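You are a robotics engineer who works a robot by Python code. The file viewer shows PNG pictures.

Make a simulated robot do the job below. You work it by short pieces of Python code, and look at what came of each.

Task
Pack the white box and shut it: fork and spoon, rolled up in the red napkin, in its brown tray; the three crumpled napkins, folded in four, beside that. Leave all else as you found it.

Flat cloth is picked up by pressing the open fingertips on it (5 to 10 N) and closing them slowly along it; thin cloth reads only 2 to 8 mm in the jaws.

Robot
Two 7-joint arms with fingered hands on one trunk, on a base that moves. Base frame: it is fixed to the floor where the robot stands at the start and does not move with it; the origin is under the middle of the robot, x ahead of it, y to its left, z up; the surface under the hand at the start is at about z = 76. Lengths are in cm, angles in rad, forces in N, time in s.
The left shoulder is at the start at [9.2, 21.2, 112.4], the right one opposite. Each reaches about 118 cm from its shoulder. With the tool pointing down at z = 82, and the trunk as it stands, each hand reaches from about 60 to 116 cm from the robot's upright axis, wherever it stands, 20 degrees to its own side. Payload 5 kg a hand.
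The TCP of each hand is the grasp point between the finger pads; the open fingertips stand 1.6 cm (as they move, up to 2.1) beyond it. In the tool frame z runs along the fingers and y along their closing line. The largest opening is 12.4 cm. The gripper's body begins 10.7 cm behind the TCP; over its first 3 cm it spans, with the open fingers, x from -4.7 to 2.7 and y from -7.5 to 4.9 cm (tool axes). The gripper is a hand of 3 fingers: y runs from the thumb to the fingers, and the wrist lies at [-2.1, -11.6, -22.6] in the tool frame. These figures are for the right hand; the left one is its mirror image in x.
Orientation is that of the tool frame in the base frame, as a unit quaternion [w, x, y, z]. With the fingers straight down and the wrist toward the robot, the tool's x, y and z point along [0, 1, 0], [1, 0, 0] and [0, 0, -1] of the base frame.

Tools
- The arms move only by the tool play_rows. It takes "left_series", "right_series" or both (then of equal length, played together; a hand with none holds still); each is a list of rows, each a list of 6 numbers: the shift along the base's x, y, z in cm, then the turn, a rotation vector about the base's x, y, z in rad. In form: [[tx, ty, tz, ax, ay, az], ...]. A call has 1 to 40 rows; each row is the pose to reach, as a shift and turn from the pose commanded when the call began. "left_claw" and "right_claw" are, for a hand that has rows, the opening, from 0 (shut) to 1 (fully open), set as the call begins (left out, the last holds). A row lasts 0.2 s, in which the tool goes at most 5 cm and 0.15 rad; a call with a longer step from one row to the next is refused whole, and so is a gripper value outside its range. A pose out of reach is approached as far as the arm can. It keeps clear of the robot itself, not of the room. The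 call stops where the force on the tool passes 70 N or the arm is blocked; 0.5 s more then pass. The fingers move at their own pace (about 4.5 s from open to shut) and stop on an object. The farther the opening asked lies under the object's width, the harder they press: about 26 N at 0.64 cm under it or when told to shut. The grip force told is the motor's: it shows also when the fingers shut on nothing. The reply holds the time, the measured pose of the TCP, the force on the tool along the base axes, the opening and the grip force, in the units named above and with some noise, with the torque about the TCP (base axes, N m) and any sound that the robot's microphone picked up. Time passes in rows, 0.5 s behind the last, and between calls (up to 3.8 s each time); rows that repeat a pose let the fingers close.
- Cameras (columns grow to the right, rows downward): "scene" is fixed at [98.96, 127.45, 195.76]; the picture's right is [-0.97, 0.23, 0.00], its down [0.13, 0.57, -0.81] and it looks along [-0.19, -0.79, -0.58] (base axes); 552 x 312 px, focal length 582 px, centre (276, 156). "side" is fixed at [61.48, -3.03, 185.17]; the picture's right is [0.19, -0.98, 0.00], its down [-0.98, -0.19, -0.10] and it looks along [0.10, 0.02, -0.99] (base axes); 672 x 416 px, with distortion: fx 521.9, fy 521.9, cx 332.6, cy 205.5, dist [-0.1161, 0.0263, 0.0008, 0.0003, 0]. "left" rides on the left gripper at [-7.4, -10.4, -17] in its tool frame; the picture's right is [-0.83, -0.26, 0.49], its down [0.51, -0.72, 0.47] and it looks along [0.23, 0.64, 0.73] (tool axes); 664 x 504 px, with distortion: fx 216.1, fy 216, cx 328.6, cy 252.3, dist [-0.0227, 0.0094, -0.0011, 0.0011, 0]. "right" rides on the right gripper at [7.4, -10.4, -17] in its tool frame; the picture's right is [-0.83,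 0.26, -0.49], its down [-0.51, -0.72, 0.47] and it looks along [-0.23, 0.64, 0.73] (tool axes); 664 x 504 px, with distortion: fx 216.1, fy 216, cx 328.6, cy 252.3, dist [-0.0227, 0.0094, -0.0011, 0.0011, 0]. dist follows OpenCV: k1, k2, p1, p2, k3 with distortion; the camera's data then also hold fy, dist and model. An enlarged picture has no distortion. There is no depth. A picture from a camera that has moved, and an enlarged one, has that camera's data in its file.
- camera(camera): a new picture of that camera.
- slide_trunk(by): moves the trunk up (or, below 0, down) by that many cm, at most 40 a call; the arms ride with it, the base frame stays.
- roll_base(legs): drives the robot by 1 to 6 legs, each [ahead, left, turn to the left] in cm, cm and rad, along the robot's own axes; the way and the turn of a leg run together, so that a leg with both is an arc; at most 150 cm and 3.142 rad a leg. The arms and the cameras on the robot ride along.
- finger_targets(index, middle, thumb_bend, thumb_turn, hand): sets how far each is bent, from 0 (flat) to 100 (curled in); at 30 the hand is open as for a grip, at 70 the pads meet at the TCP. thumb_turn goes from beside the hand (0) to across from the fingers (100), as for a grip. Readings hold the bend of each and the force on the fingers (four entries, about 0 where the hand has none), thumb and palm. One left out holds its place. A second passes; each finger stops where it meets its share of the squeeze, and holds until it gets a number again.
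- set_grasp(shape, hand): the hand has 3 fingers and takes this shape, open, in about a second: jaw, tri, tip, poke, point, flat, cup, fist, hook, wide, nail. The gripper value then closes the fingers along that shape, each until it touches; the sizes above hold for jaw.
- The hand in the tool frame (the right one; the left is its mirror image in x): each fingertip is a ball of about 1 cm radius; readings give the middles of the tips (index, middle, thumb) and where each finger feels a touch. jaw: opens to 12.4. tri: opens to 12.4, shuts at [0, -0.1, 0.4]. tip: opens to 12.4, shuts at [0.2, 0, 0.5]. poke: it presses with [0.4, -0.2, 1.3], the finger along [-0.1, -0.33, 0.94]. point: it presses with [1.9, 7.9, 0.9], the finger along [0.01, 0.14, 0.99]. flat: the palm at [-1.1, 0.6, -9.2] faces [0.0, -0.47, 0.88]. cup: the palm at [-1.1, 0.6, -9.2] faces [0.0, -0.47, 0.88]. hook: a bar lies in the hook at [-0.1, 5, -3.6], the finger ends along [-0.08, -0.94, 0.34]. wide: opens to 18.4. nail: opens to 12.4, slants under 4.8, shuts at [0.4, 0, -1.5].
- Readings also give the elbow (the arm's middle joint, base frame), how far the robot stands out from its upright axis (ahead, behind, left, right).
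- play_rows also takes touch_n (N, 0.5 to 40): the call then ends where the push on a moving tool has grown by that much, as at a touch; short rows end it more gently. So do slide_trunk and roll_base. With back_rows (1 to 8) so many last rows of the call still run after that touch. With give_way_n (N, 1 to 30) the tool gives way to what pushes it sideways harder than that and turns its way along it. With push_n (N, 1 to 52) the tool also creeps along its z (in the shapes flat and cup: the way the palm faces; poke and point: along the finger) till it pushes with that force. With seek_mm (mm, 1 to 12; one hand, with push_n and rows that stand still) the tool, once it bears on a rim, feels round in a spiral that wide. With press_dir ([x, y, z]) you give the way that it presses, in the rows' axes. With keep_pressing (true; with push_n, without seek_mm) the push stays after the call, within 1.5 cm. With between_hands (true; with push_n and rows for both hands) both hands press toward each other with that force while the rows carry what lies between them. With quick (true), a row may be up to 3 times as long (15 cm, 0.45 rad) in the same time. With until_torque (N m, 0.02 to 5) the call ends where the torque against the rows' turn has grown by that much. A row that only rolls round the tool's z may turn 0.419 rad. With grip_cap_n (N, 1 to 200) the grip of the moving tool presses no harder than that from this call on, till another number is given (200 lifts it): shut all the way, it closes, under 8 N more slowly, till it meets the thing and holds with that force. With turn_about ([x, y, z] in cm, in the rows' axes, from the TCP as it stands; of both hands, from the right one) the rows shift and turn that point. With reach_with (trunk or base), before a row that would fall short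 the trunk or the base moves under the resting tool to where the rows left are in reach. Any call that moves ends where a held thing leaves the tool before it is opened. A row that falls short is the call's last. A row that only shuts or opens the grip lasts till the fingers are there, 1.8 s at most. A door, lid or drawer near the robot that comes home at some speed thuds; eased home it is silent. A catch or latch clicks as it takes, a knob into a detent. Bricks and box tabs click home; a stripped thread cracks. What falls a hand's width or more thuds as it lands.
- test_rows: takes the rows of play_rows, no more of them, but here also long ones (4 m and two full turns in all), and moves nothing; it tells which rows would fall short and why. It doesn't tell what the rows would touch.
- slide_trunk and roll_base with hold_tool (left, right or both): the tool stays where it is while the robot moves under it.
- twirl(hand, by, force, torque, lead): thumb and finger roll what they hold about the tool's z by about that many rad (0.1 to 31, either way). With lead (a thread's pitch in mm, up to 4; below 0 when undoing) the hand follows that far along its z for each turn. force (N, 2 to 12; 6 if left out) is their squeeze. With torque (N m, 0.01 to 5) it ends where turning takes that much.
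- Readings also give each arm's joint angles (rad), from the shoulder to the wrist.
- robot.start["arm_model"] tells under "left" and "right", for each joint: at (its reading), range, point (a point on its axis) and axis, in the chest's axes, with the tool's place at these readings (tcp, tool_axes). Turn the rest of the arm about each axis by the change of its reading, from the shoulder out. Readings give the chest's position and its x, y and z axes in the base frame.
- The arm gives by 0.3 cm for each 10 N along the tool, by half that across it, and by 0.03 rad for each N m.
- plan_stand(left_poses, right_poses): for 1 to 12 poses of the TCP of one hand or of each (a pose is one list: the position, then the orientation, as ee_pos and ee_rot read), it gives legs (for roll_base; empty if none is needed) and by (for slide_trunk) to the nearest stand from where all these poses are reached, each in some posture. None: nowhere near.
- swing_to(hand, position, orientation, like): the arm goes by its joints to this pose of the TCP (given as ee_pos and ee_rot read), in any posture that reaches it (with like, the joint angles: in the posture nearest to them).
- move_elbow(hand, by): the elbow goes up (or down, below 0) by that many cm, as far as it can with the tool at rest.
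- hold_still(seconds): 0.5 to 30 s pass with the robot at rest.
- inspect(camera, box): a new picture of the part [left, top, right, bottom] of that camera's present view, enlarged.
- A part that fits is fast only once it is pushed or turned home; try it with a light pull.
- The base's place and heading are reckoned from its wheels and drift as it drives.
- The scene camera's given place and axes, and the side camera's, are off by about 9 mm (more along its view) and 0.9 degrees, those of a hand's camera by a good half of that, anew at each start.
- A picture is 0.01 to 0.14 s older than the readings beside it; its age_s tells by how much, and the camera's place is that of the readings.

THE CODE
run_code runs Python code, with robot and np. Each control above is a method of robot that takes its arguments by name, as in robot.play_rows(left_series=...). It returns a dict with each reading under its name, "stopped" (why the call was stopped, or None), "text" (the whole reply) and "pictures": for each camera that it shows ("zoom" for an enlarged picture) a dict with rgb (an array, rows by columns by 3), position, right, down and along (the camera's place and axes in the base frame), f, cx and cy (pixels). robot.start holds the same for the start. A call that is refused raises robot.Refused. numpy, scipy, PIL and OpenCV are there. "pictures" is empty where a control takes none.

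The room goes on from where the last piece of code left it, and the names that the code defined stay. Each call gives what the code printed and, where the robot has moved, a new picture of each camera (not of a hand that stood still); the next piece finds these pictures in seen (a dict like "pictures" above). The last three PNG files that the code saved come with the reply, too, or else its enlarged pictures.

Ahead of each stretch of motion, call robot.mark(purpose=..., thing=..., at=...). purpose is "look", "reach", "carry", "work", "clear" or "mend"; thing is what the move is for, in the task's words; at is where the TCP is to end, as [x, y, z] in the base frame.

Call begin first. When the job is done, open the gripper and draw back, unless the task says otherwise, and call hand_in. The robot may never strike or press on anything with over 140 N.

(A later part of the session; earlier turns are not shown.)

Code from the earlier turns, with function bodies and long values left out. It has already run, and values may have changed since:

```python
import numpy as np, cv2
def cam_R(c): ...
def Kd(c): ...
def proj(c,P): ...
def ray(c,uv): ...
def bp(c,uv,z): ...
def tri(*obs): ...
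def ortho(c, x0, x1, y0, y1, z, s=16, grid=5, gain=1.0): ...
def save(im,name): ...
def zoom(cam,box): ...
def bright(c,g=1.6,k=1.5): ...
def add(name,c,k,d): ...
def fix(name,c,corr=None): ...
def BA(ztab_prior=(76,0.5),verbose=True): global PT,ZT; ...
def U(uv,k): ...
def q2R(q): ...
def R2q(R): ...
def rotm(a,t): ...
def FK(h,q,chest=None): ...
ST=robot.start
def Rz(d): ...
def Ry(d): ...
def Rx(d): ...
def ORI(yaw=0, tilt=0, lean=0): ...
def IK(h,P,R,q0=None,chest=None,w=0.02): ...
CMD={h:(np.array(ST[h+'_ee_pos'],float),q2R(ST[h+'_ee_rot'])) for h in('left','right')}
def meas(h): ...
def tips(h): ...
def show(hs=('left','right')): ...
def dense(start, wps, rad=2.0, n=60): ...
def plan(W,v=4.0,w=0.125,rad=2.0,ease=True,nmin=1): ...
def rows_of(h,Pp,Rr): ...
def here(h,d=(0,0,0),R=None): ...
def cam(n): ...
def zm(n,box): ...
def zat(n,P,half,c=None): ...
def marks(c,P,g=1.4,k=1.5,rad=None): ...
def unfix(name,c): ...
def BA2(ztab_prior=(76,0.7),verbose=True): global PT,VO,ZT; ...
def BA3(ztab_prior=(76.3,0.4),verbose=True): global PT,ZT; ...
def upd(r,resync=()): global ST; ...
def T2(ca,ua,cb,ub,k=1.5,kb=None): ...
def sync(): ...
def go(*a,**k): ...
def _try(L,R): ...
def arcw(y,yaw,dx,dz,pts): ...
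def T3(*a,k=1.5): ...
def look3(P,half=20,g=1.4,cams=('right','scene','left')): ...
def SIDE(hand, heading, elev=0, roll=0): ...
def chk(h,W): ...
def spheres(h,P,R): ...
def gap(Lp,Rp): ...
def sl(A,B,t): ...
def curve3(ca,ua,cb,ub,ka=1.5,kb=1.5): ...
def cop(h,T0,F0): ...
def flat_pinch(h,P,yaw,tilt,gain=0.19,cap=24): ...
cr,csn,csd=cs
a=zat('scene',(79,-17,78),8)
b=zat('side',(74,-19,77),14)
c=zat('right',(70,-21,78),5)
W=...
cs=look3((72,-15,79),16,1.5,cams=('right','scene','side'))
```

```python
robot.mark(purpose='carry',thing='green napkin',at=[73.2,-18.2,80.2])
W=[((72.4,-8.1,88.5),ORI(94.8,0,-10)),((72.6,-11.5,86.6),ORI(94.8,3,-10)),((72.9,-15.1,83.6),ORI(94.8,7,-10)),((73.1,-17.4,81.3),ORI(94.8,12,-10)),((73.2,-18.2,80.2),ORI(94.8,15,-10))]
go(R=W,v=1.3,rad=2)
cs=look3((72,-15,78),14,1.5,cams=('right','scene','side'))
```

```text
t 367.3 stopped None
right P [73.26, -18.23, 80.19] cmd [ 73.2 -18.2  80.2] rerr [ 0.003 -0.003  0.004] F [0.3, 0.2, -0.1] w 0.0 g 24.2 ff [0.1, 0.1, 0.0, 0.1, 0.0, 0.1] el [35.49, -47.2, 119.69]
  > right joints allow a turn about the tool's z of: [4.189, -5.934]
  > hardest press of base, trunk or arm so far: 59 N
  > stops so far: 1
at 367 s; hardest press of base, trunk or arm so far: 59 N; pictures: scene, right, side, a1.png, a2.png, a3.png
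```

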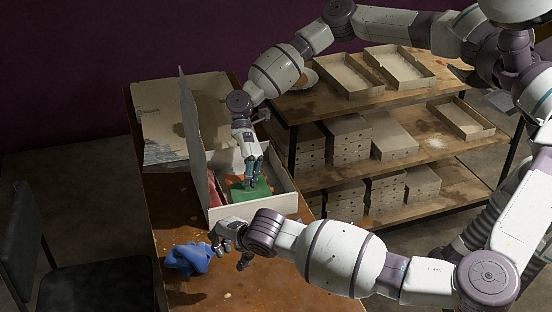

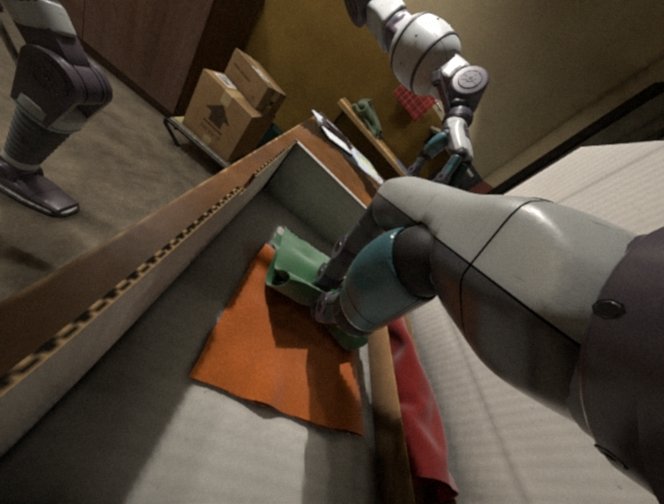

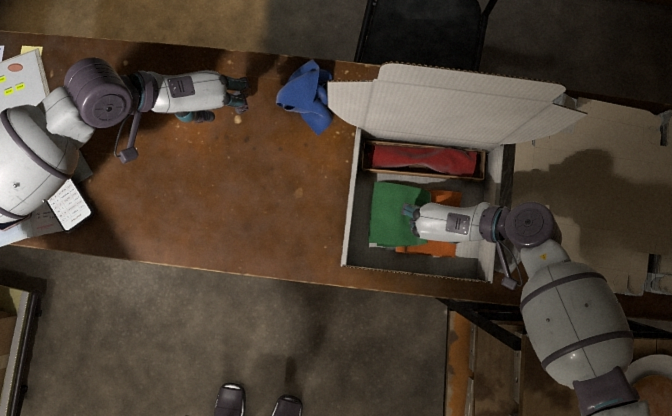

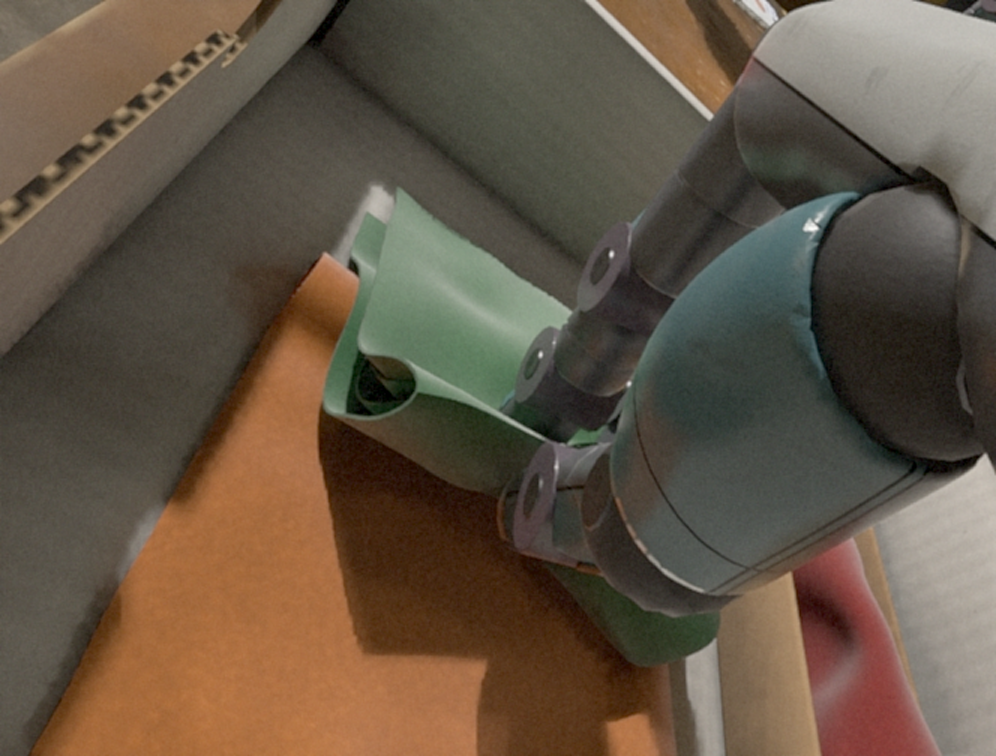

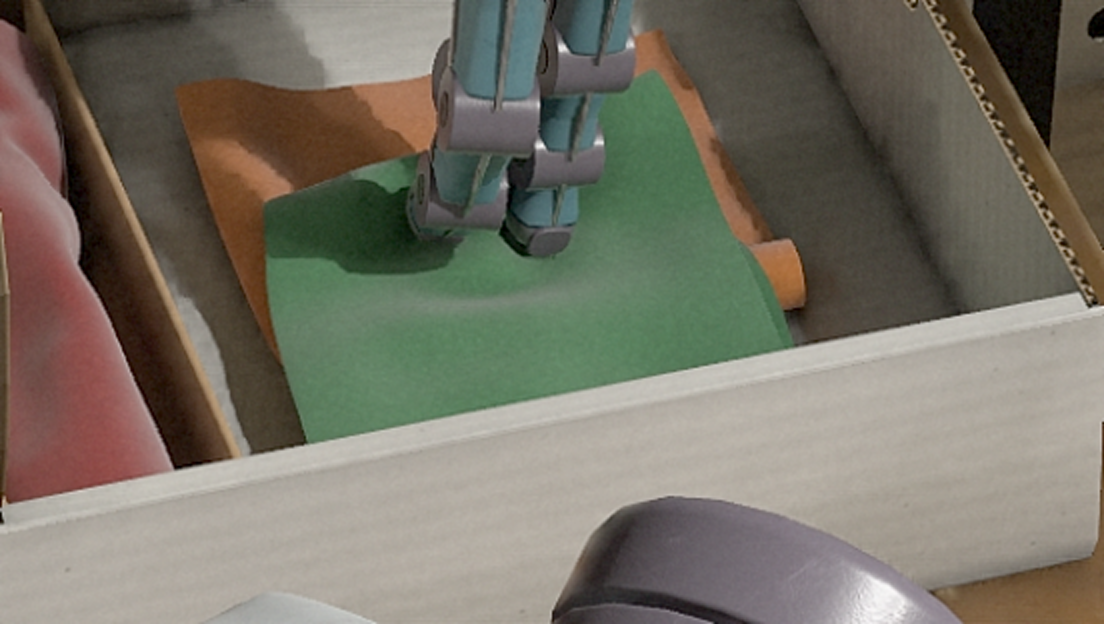

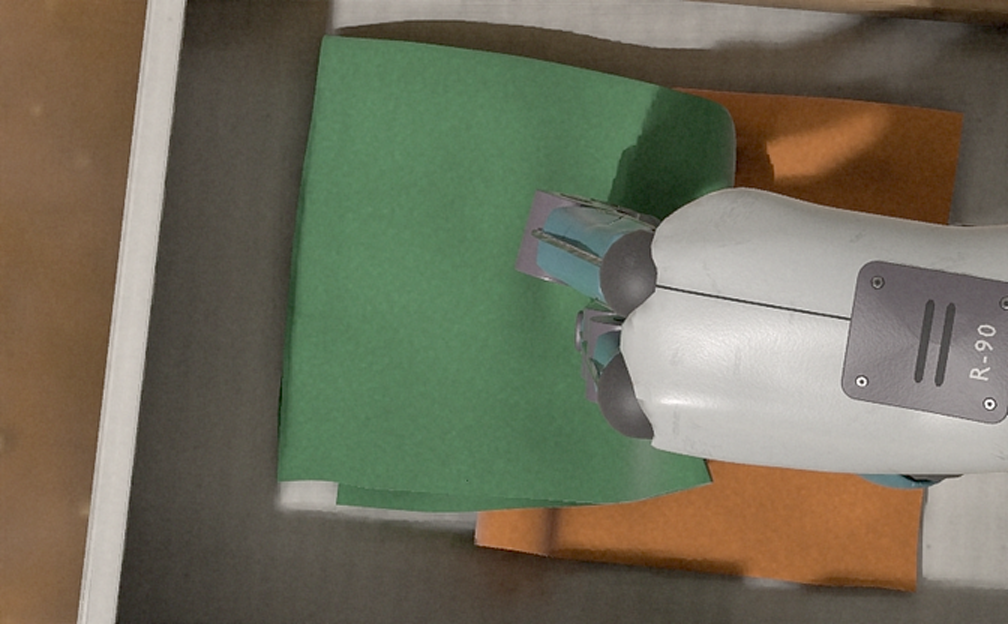

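```python
cs=look3((91,8,78),11,1.6,cams=('left','scene','side'))
```

```text
at 367 s; hardest press of base, trunk or arm so far: 59 N; pictures: a1.png, a2.png, a3.png
```

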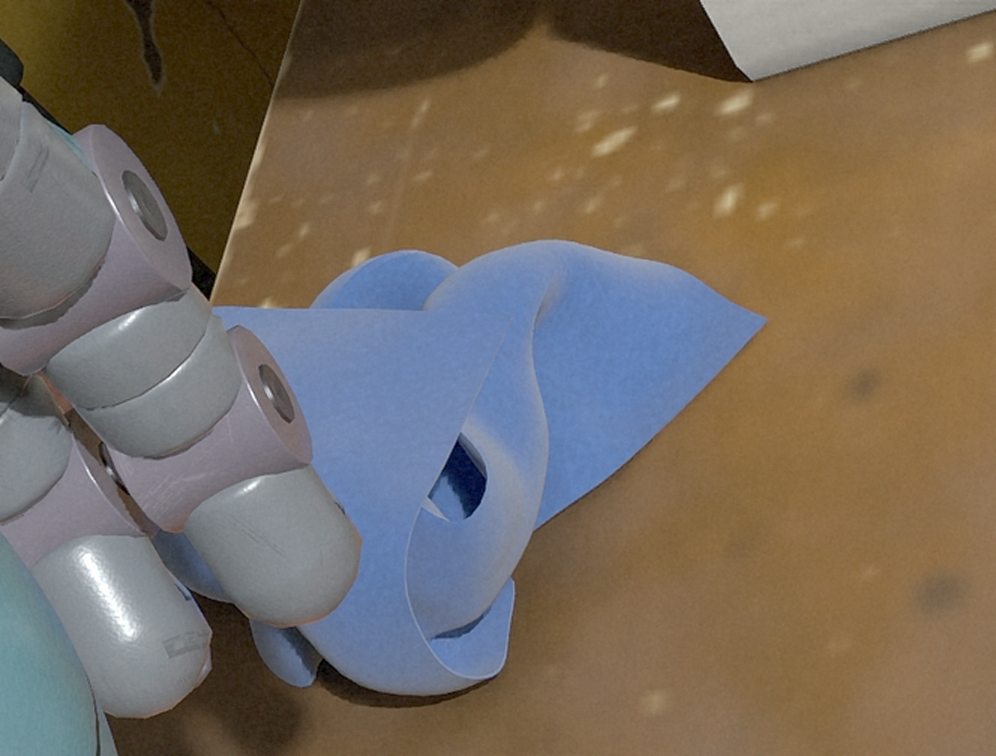

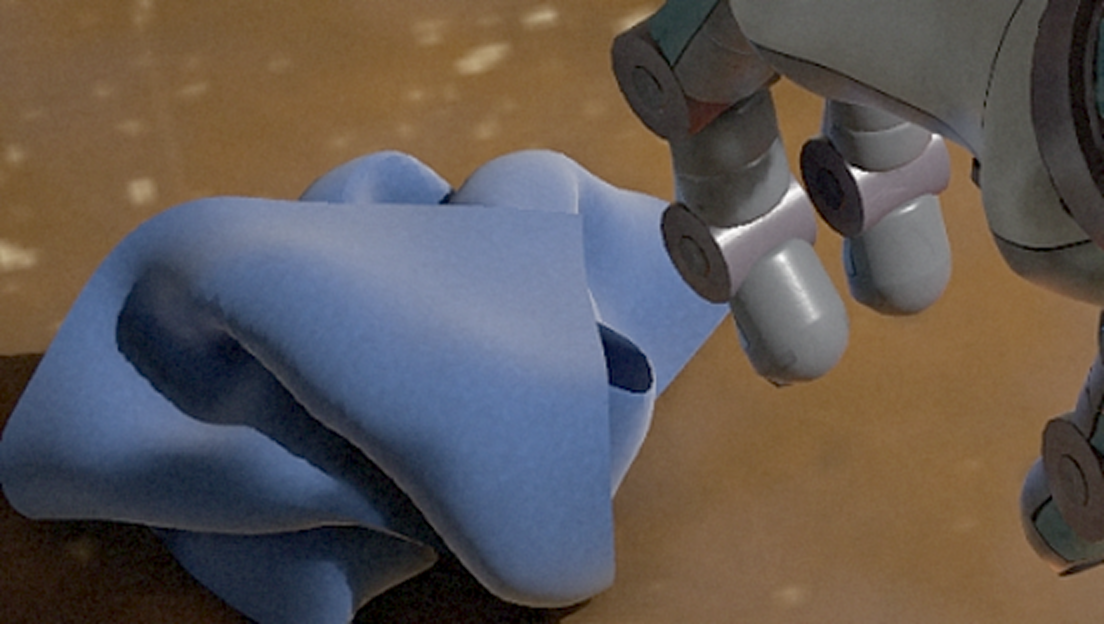

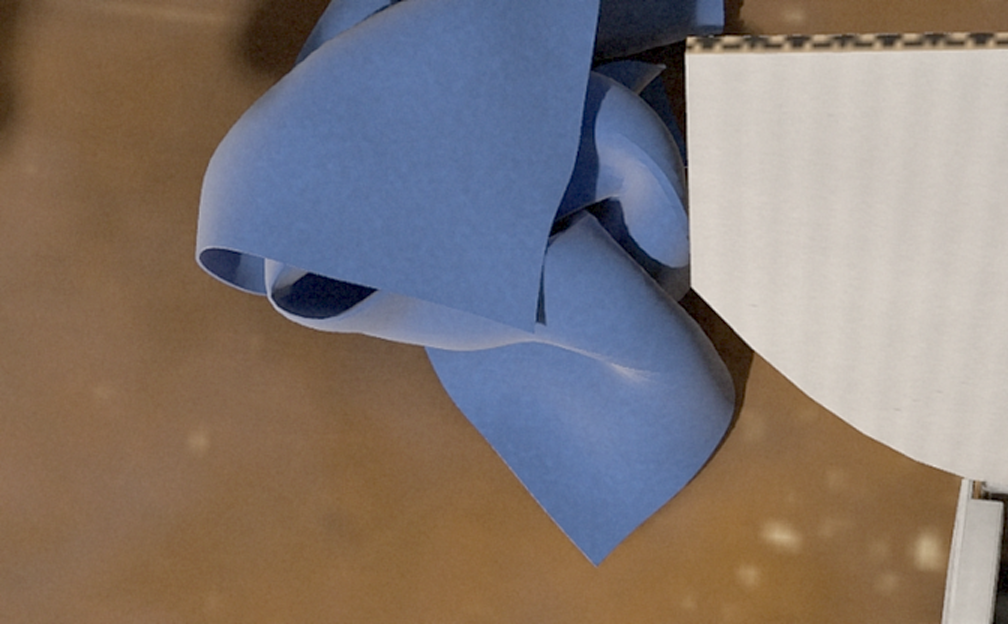

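```python
cl,csn,csd=cs
print('top corner',tri((cl,U((505,318),1.5)),(csd,U((534,331),1.5)),(csn,U((578,213),2))))
print('near tip',tri((cl,U((767,320),1.5)),(csd,U((597,566),1.5))))
ul=[(505,318),(470,400),(430,497),(412,535),(407,570),(413,620),(435,660),(470,679),(503,665),(514,610),(512,580)]
ub=[(534,331),(375,289),(270,260),(225,249),(203,250),(197,258),(215,280),(240,291),(265,296)]
E=curve3(cl,ul,csd,ub)
print('inner loop'); E2=curve3(cl,[(428,498),(445,516),(465,520),(485,495),(480,460),(460,433)],csd,[(305,272),(275,290),(280,305),(320,318),(350,308),(375,290)])
c2=zat('side',(93,9,78),13);save(ortho(c2,84,103,-2,20,79,s=42,grid=2,gain=1.6),'a1.png')
c3=zat('scene',(94,12,78),9);save(bright(c3,2.0,2),'a2.png')
c4=zat('left',(91.5,14,78),5);save(bright(c4,1.8,1.5),'a3.png')
```

```text
top corner (array([90.34,  7.26, 79.67]), [array([-4.2, -8.3]), array([0.4, 2.3]), array([1.6, 7.2])])
near tip (array([86.33,  5.13, 75.5 ]), [array([-4.8,  0.9]), array([0.4, 5. ])])
(505, 318) [90.45  7.3  79.28] [534. 331.] 2.0
(470, 400) [90.62  9.55 79.37] [436. 305.] 0.1
(430, 497) [90.73 12.2  79.63] [319. 273.] 0.1
(412, 535) [89.73 14.14 81.09] [216. 280.] 0.1
(407, 570) [90.87 13.84 79.51] [247. 254.] 0.4
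(413, 620) [91.16 14.39 78.51] [230. 250.] 0.2
(435, 660) [91.6  14.36 76.87] [243. 253.] 0.1
(470, 679) [92.13 13.6  74.74] [289. 265.] 0.1
(503, 665) [92.47 12.33 73.12] [352. 283.] 0.3
(514, 610) [92.29 11.09 73.5 ] [401. 296.] 0.1
(512, 580) [92.1  10.68 74.13] [415. 300.] 0.4
inner loop
(428, 498) [90.28 12.67 80.24] [291. 281.] 0.1
(445, 516) [89.97 12.94 79.96] [277. 296.] 0.3
(465, 520) [89.9  12.67 79.39] [290. 308.] 0.1
(485, 495) [89.8  11.98 79.2 ] [320. 318.] 2.4
(480, 460) [89.5  11.82 80.14] [320. 318.] 4.1
(460, 433) [89.37 11.75 81.  ] [320. 318.] 0.4
at 367 s; hardest press of base, trunk or arm so far: 59 N; pictures: a1.png, a2.png, a3.png
```

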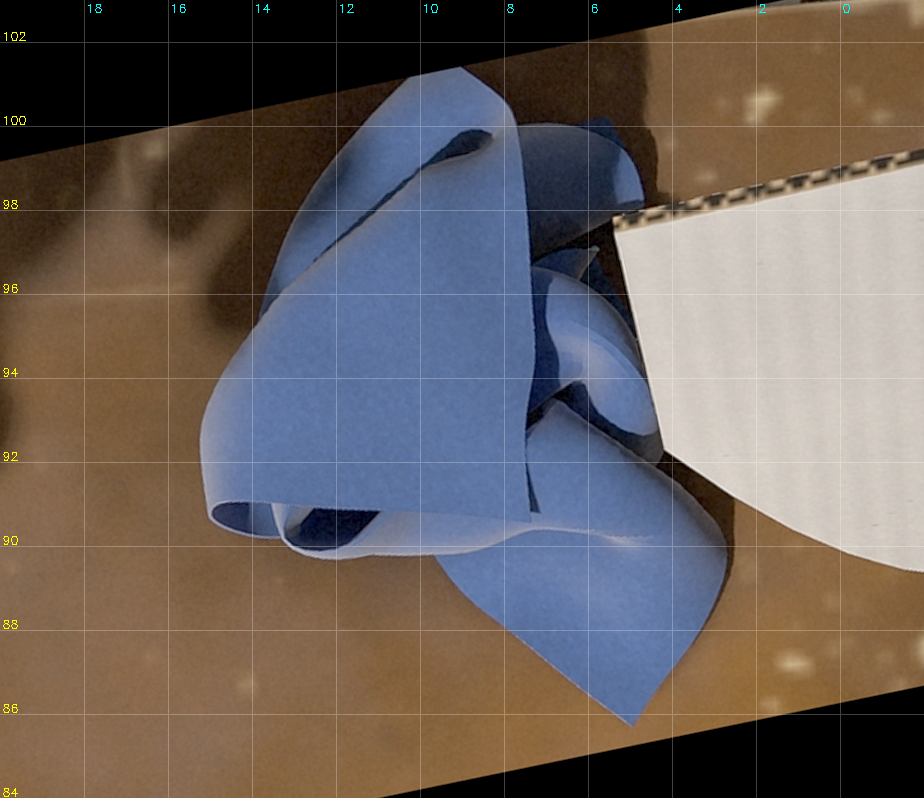

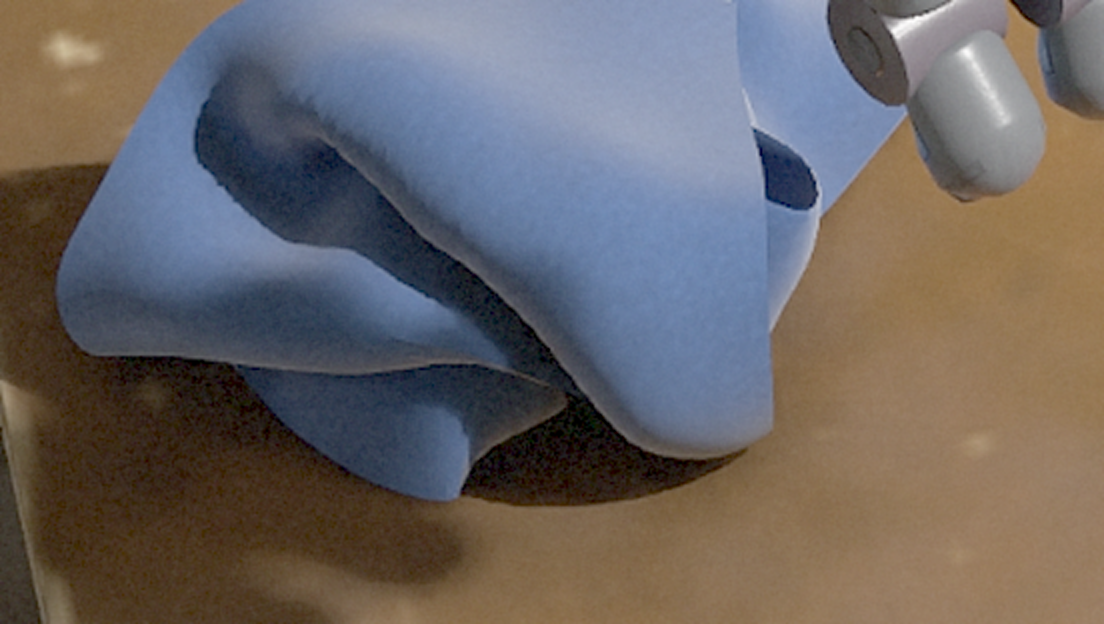

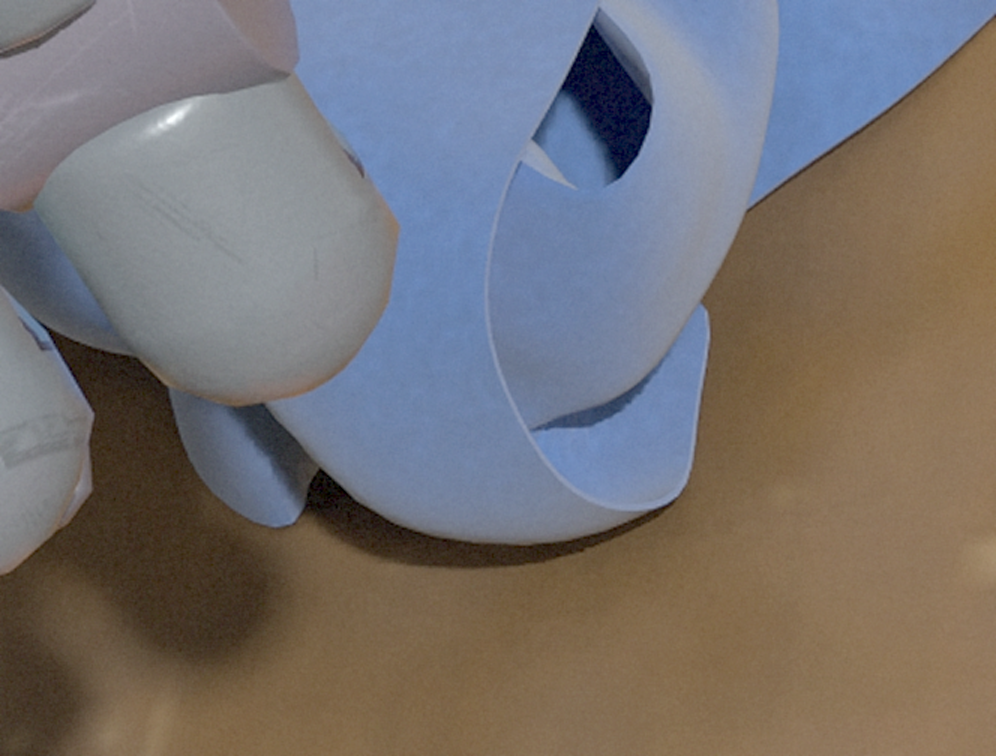

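```python
Rb=ORI(-82,20,10)
chk('left',[((88,20,87),ORI(-72,15,5)),((92.4,15.2,83.5),Rb),((92.7,14.7,78.9),Rb)])
go(L=[((88,20,87),ORI(-72,15,5)),((92.4,15.2,83.5),Rb),((92.7,14.7,78.9),Rb)],test=True)
```

```text
left [88 20 87] [ 1.51  0.59 -1.12  1.25  1.77 -0.87 -0.95] 0.0 [[44.0, 57.0, 107.0], [83.0, 36.0, 106.0]]
left [92.4 15.2 83.5] [ 1.5   0.41 -1.08  0.95  1.95 -0.92 -1.38] 0.0 [[47.0, 49.0, 106.0], [88.0, 33.0, 101.0]]
left [92.7 14.7 78.9] [ 1.47  0.36 -1.07  0.84  1.96 -0.92 -1.47] 0.0 [[47.0, 47.0, 104.0], [88.0, 33.0, 96.0]]
6 rows: every row is in reach
left fingertips at the last pose, as now bent (base frame): [[92.4, 11.6, 79.3], [94.7, 12.2, 79.7], [92.4, 17.5, 77.6]]
at 367 s; hardest press of base, trunk or arm so far: 59 N; pictures: scene, side
```

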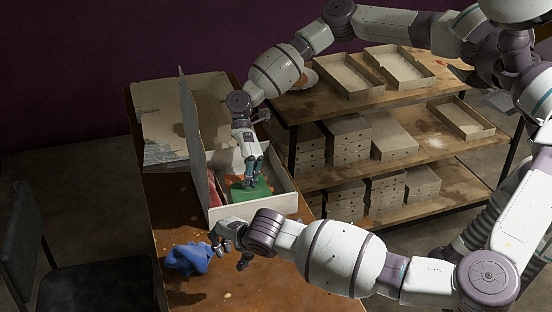

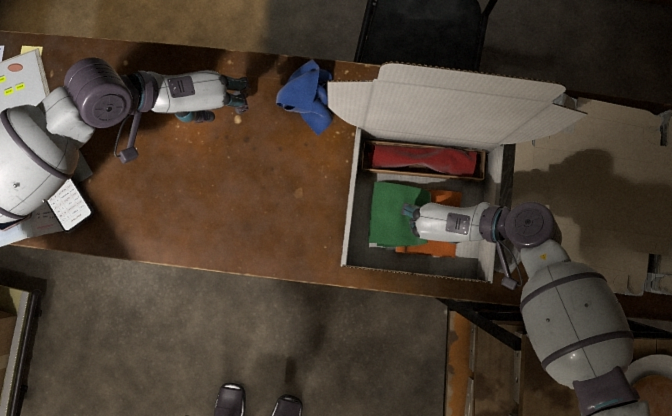

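```python
robot.mark(purpose='clear',thing='green napkin',at=[72,-15,96])
go(R=[((73.25,-18.9,80.7),ORI(94.8,15,-10))],rc=3,nmin=4,quiet=True)
robot.mark(purpose='reach',thing='blue napkin',at=[92.1,15.1,83.0])
go(L=[((87.5,20.5,87.5),ORI(-69,14,4)),((91.3,16.3,85),ORI(-79,19,9)),((92.1,15.1,83.0),Rb)],
   R=[((73.2,-19.2,84.5),ORI(94.8,14,-10)),((72.5,-17.5,91),ORI(92,12,-9)),((70,-13,97),ORI(85,15,-5))],v=3,rad=2)
cs=look3((92,13,78),8,1.6,cams=('left',))
a=zat('side',(73,-17,78),19);save(bright(a,1.5,1.5),'a2.png')
a=zat('right',(73,-17,78),14);save(bright(a,1.7,1.5),'a3.png')
```

```text
t 370.5 stopped None
left P [92.13, 15.06, 83.02] cmd [92.1 15.1 83. ] rerr [-0.    -0.005 -0.002] F [0.3, -0.4, 0.2] w 4.06 g 0.1 ff [0.1, 0.0, 0.0, 0.0, 0.1, 0.1] el [46.38, 48.79, 104.21]
right P [70.0, -13.03, 97.03] cmd [ 70. -13.  97.] rerr [-0.002  0.001 -0.006] F [0.1, 0.5, -0.3] w 2.94 g 0.1 ff [0.0, 0.2, 0.1, 0.0, 0.0, 0.0] el [31.29, -50.5, 128.2]
  > left joints allow a turn about the tool's z of: [0.873, -0.524]
  > right joints allow a turn about the tool's z of: [0.698, -5.236]
  > hardest press of base, trunk or arm so far: 59 N
  > stops so far: 1
at 370 s; hardest press of base, trunk or arm so far: 59 N; pictures: scene, right, left, side, a1.png, a2.png, a3.png
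```

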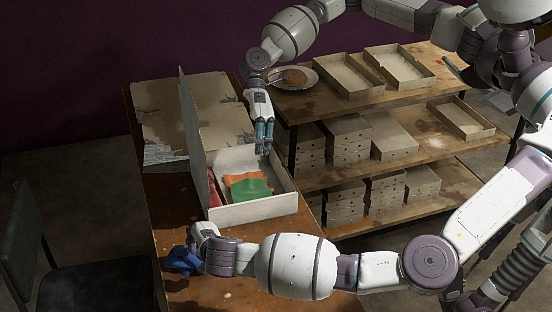

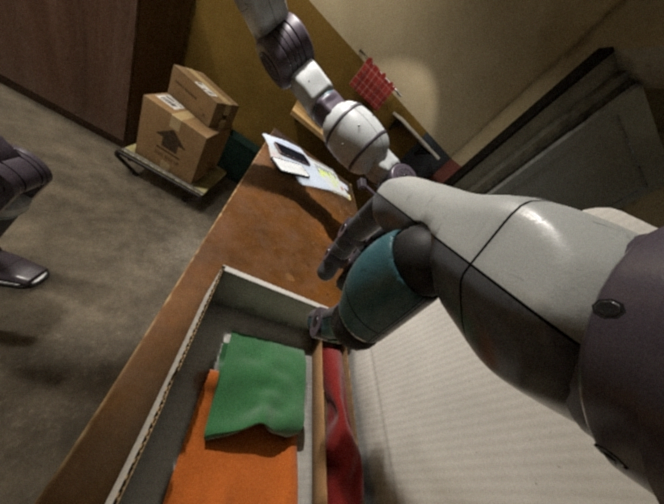

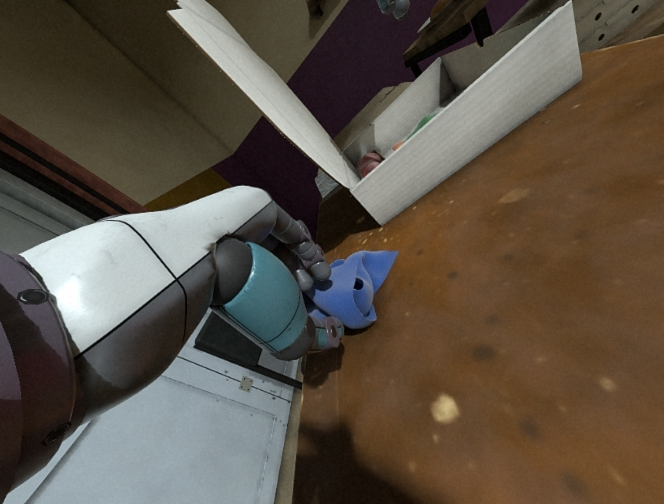

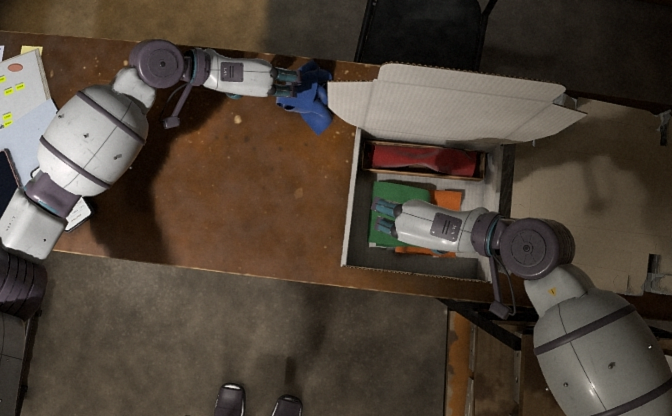

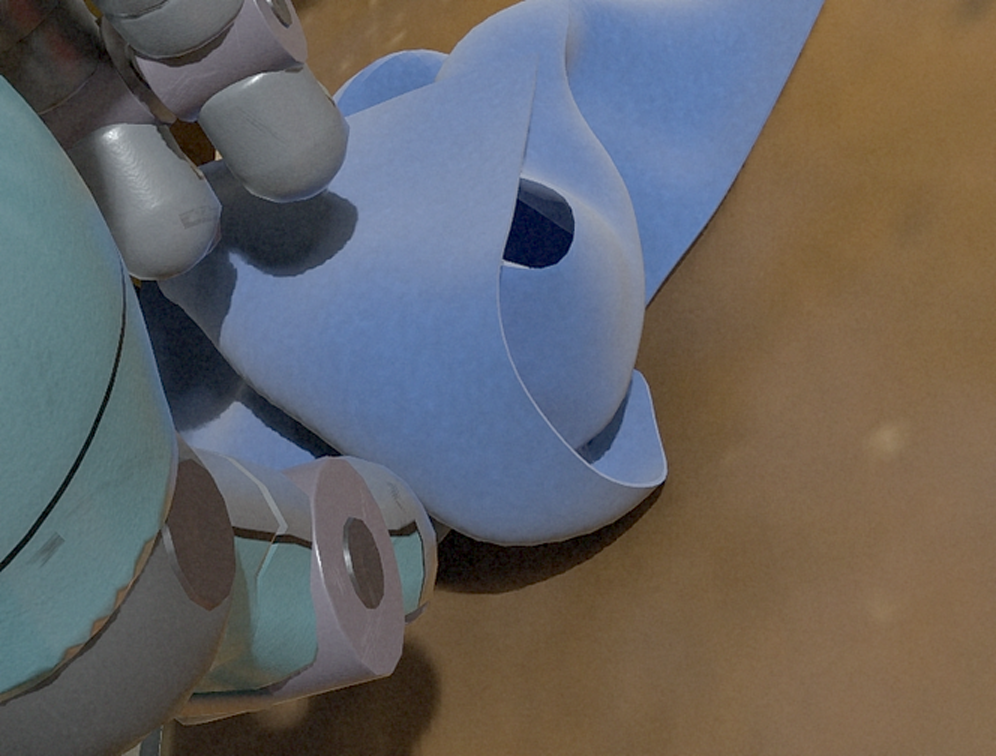

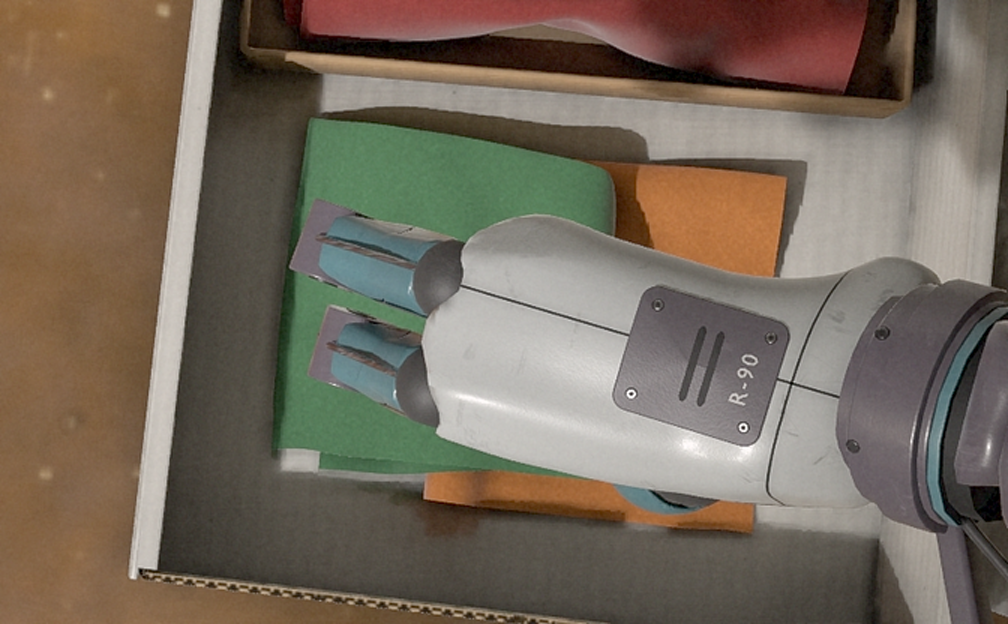

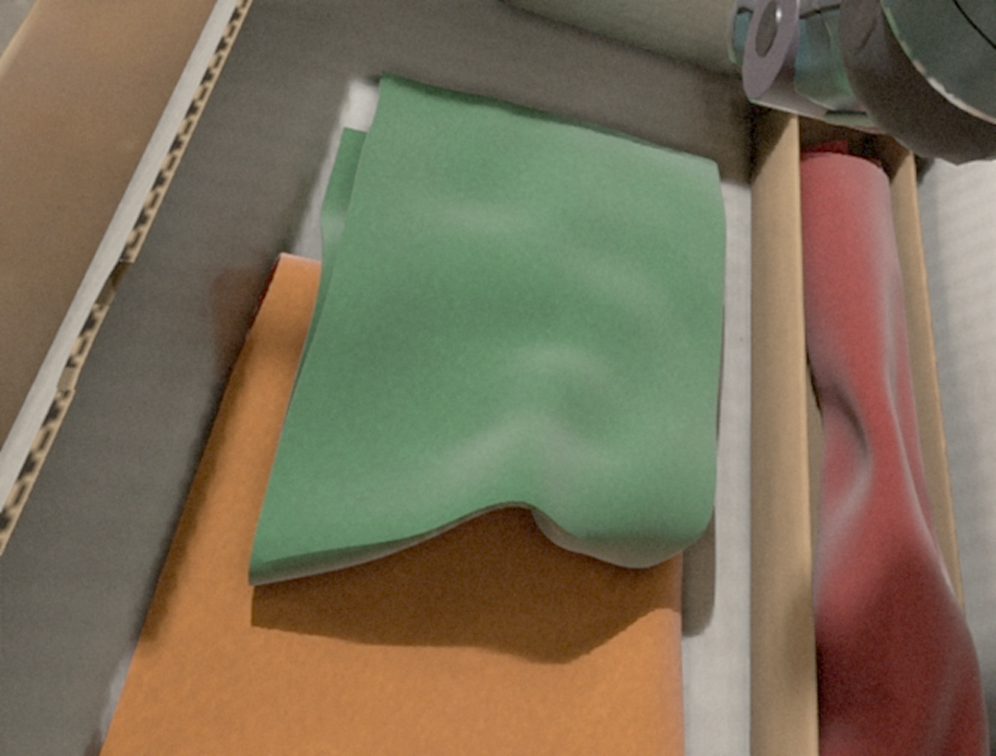

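```python
cl2=cs[0]
print('corner',tri((cl,U((505,318),1.5)),(cl2,U((536,65),1.5)),(csd,U((534,331),1.5))))
ub=[(505,318),(470,400),(430,497),(412,535),(407,570),(413,620),(435,660),(470,679),(503,665),(514,610),(512,580)]
E=curve3(cl2,[(520,180),(502,262),(505,340),(540,415),(590,466),(640,487),(664,478),(655,410),(640,372)],cl,ub)
def tipsat(h,P,R,w):
    s=1 if h=='right' else -1
    T=np.array([[.85*s,w/2+1,.6],[-1.6*s,w/2+1,.6],[0,-w/2-1,.5]])
    return np.array(P)+T@R.T
Tp=tipsat('left',(92.1,14.6,78.8),Rb,4.06);print(Tp.round(1));print(tips('left').round(1))
save(marks(cl2,Tp,1.6,1.5,rad=1),'a1.png');save(marks(cl,Tp,1.6,1.5,rad=1),'a2.png')
```

```text
corner (array([90.43,  7.28, 79.11]), [array([1.2, 3.1]), array([-6.7, -0.6]), array([1. , 4.3])])
(520, 180) [85.4  18.85 86.11] [411. 599.] 0.0
(502, 262) [91.94 10.49 78.02] [438. 478.] 0.0
(505, 340) [101.66  -0.68  65.51] [454. 439.] 0.0
(540, 415) [90.4  15.09 79.2 ] [419. 631.] 0.2
(590, 466) [90.61 15.03 77.71] [448. 667.] 0.3
(640, 487) [95.01  9.17 69.49] [510. 631.] 0.0
(664, 478) [91.22 13.39 74.84] [502. 665.] 3.2
(655, 410) [89.78 14.04 77.1 ] [508. 638.] 0.0
(640, 372) [90.42 12.57 76.37] [513. 596.] 0.1
[[91.8 11.4 79.1]
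 [94.2 11.9 79.5]
 [91.8 17.3 77.3]]
[[91.9 12.  83.4]
 [94.1 12.5 83.8]
 [91.8 17.9 81.7]]
at 370 s; hardest press of base, trunk or arm so far: 59 N; pictures: a1.png, a2.png
```

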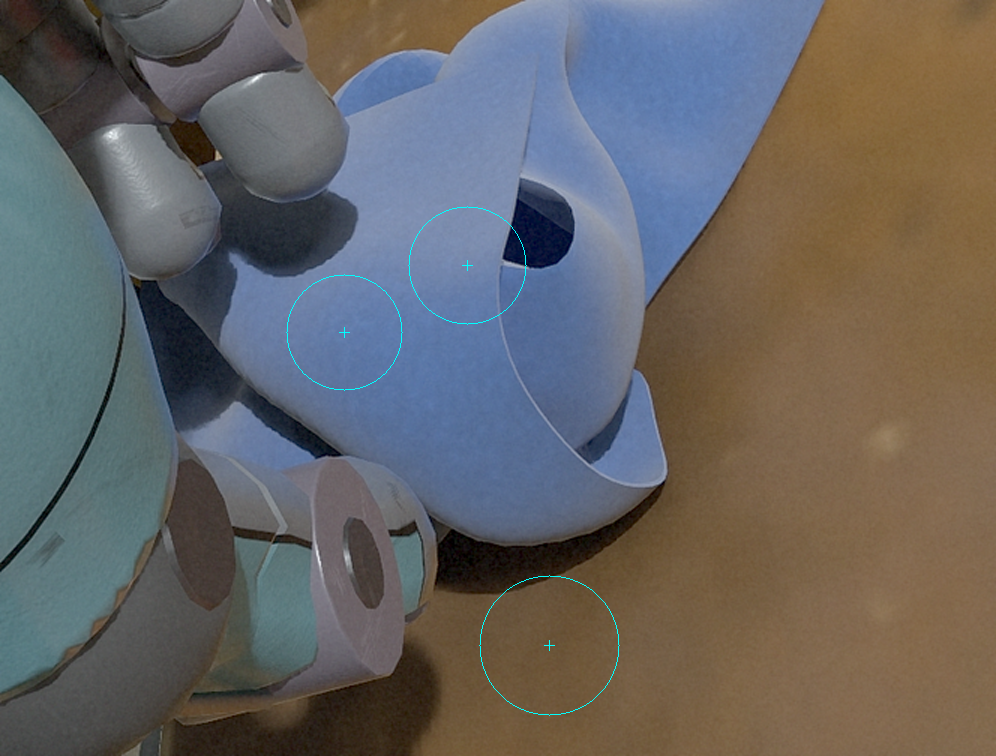

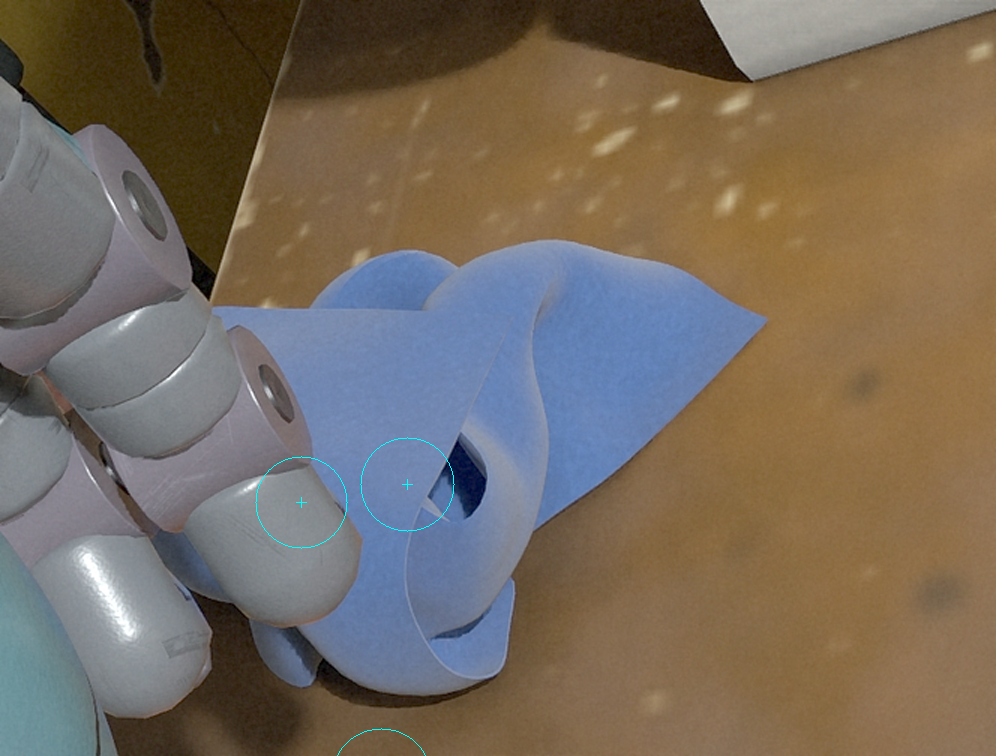

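```python
Rs=SIDE('right',50,-25);R0_=CMD['right'][1]
WR=[((67.5,-6,99),sl(R0_,Rs,.3)),((65,2,99.5),sl(R0_,Rs,.65)),((64,10,99),Rs)]
chk('right',WR);go(R=WR,test=True)
from scipy.spatial.transform import Rotation as Rot_
print(np.degrees(Rot_.from_matrix(Rs@R0_.T).magnitude()))
print(Rs.round(2))
```

```text
right [67.5 -6.  99. ] [ 2.1   1.2  -1.99  1.95 -0.38  0.31  2.03] 0.0 [[27.0, -53.0, 126.0], [60.0, -27.0, 112.0]]
right [65.   2.  99.5] [ 1.82  1.18 -1.83  2.25 -0.33 -0.48  2.48] 0.0 [[28.0, -52.0, 121.0], [49.0, -16.0, 107.0]]
right [64 10 99] [ 1.51  0.85 -1.58  2.38 -0.16 -1.36  2.82] 0.0 [[37.0, -43.0, 109.0], [41.0, 1.0, 107.0]]
19 rows: every row is in reach
right fingertips at the last pose, as now bent (base frame): [[66.5, 9.0, 99.5], [65.8, 8.2, 97.3], [62.3, 11.9, 98.8]]
127.61172773194332
[[ 0.27  0.77  0.58]
 [ 0.32 -0.64  0.69]
 [ 0.91  0.   -0.42]]
at 370 s; hardest press of base, trunk or arm so far: 59 N; pictures: scene, side
```

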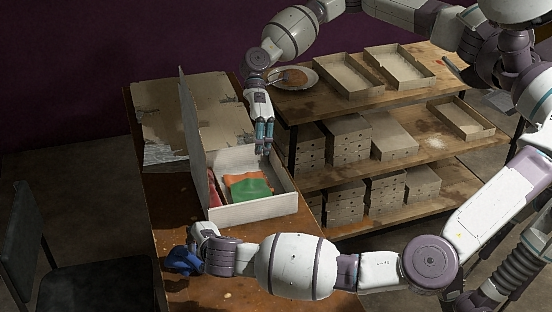

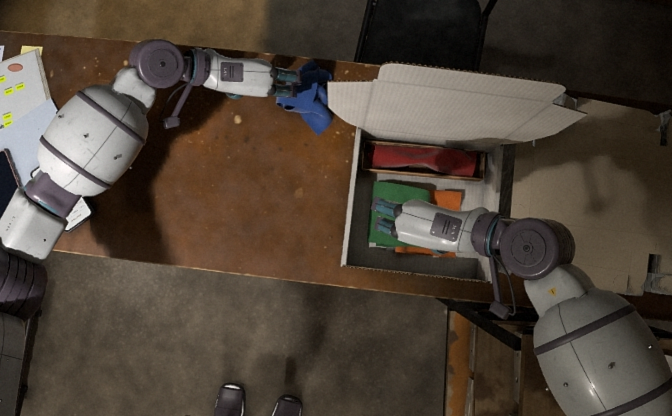

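```python
robot.mark(purpose='reach',thing='blue napkin',at=[92.4,14.7,78.7])
go(L=[((92.4,14.7,78.7),Rb)],v=1.5,quiet=True)
print(ST['left_contact_force'])
go(L=[here('left')],lc=0,nmin=1,hold=3,grip_cap_n=24)
cs=look3((92,13,78),8,1.6,cams=('left','scene','side'))
```

```text
[0.3, -0.4, 0.3]
t 374.6 stopped None
left P [92.36, 14.68, 78.69] cmd [92.4 14.7 78.7] rerr [ 0.  0. -0.] F [0.1, -0.5, 0.2] w 0.0 g 24.1 ff [0.0, 0.1, 0.0, 0.0, 0.0, 0.1] el [46.5, 46.6, 102.92]
  > left joints allow a turn about the tool's z of: [0.524, -0.524]
  > hardest press of base, trunk or arm so far: 59 N
  > stops so far: 1
at 375 s; hardest press of base, trunk or arm so far: 59 N; pictures: scene, left, side, a1.png, a2.png, a3.png
```

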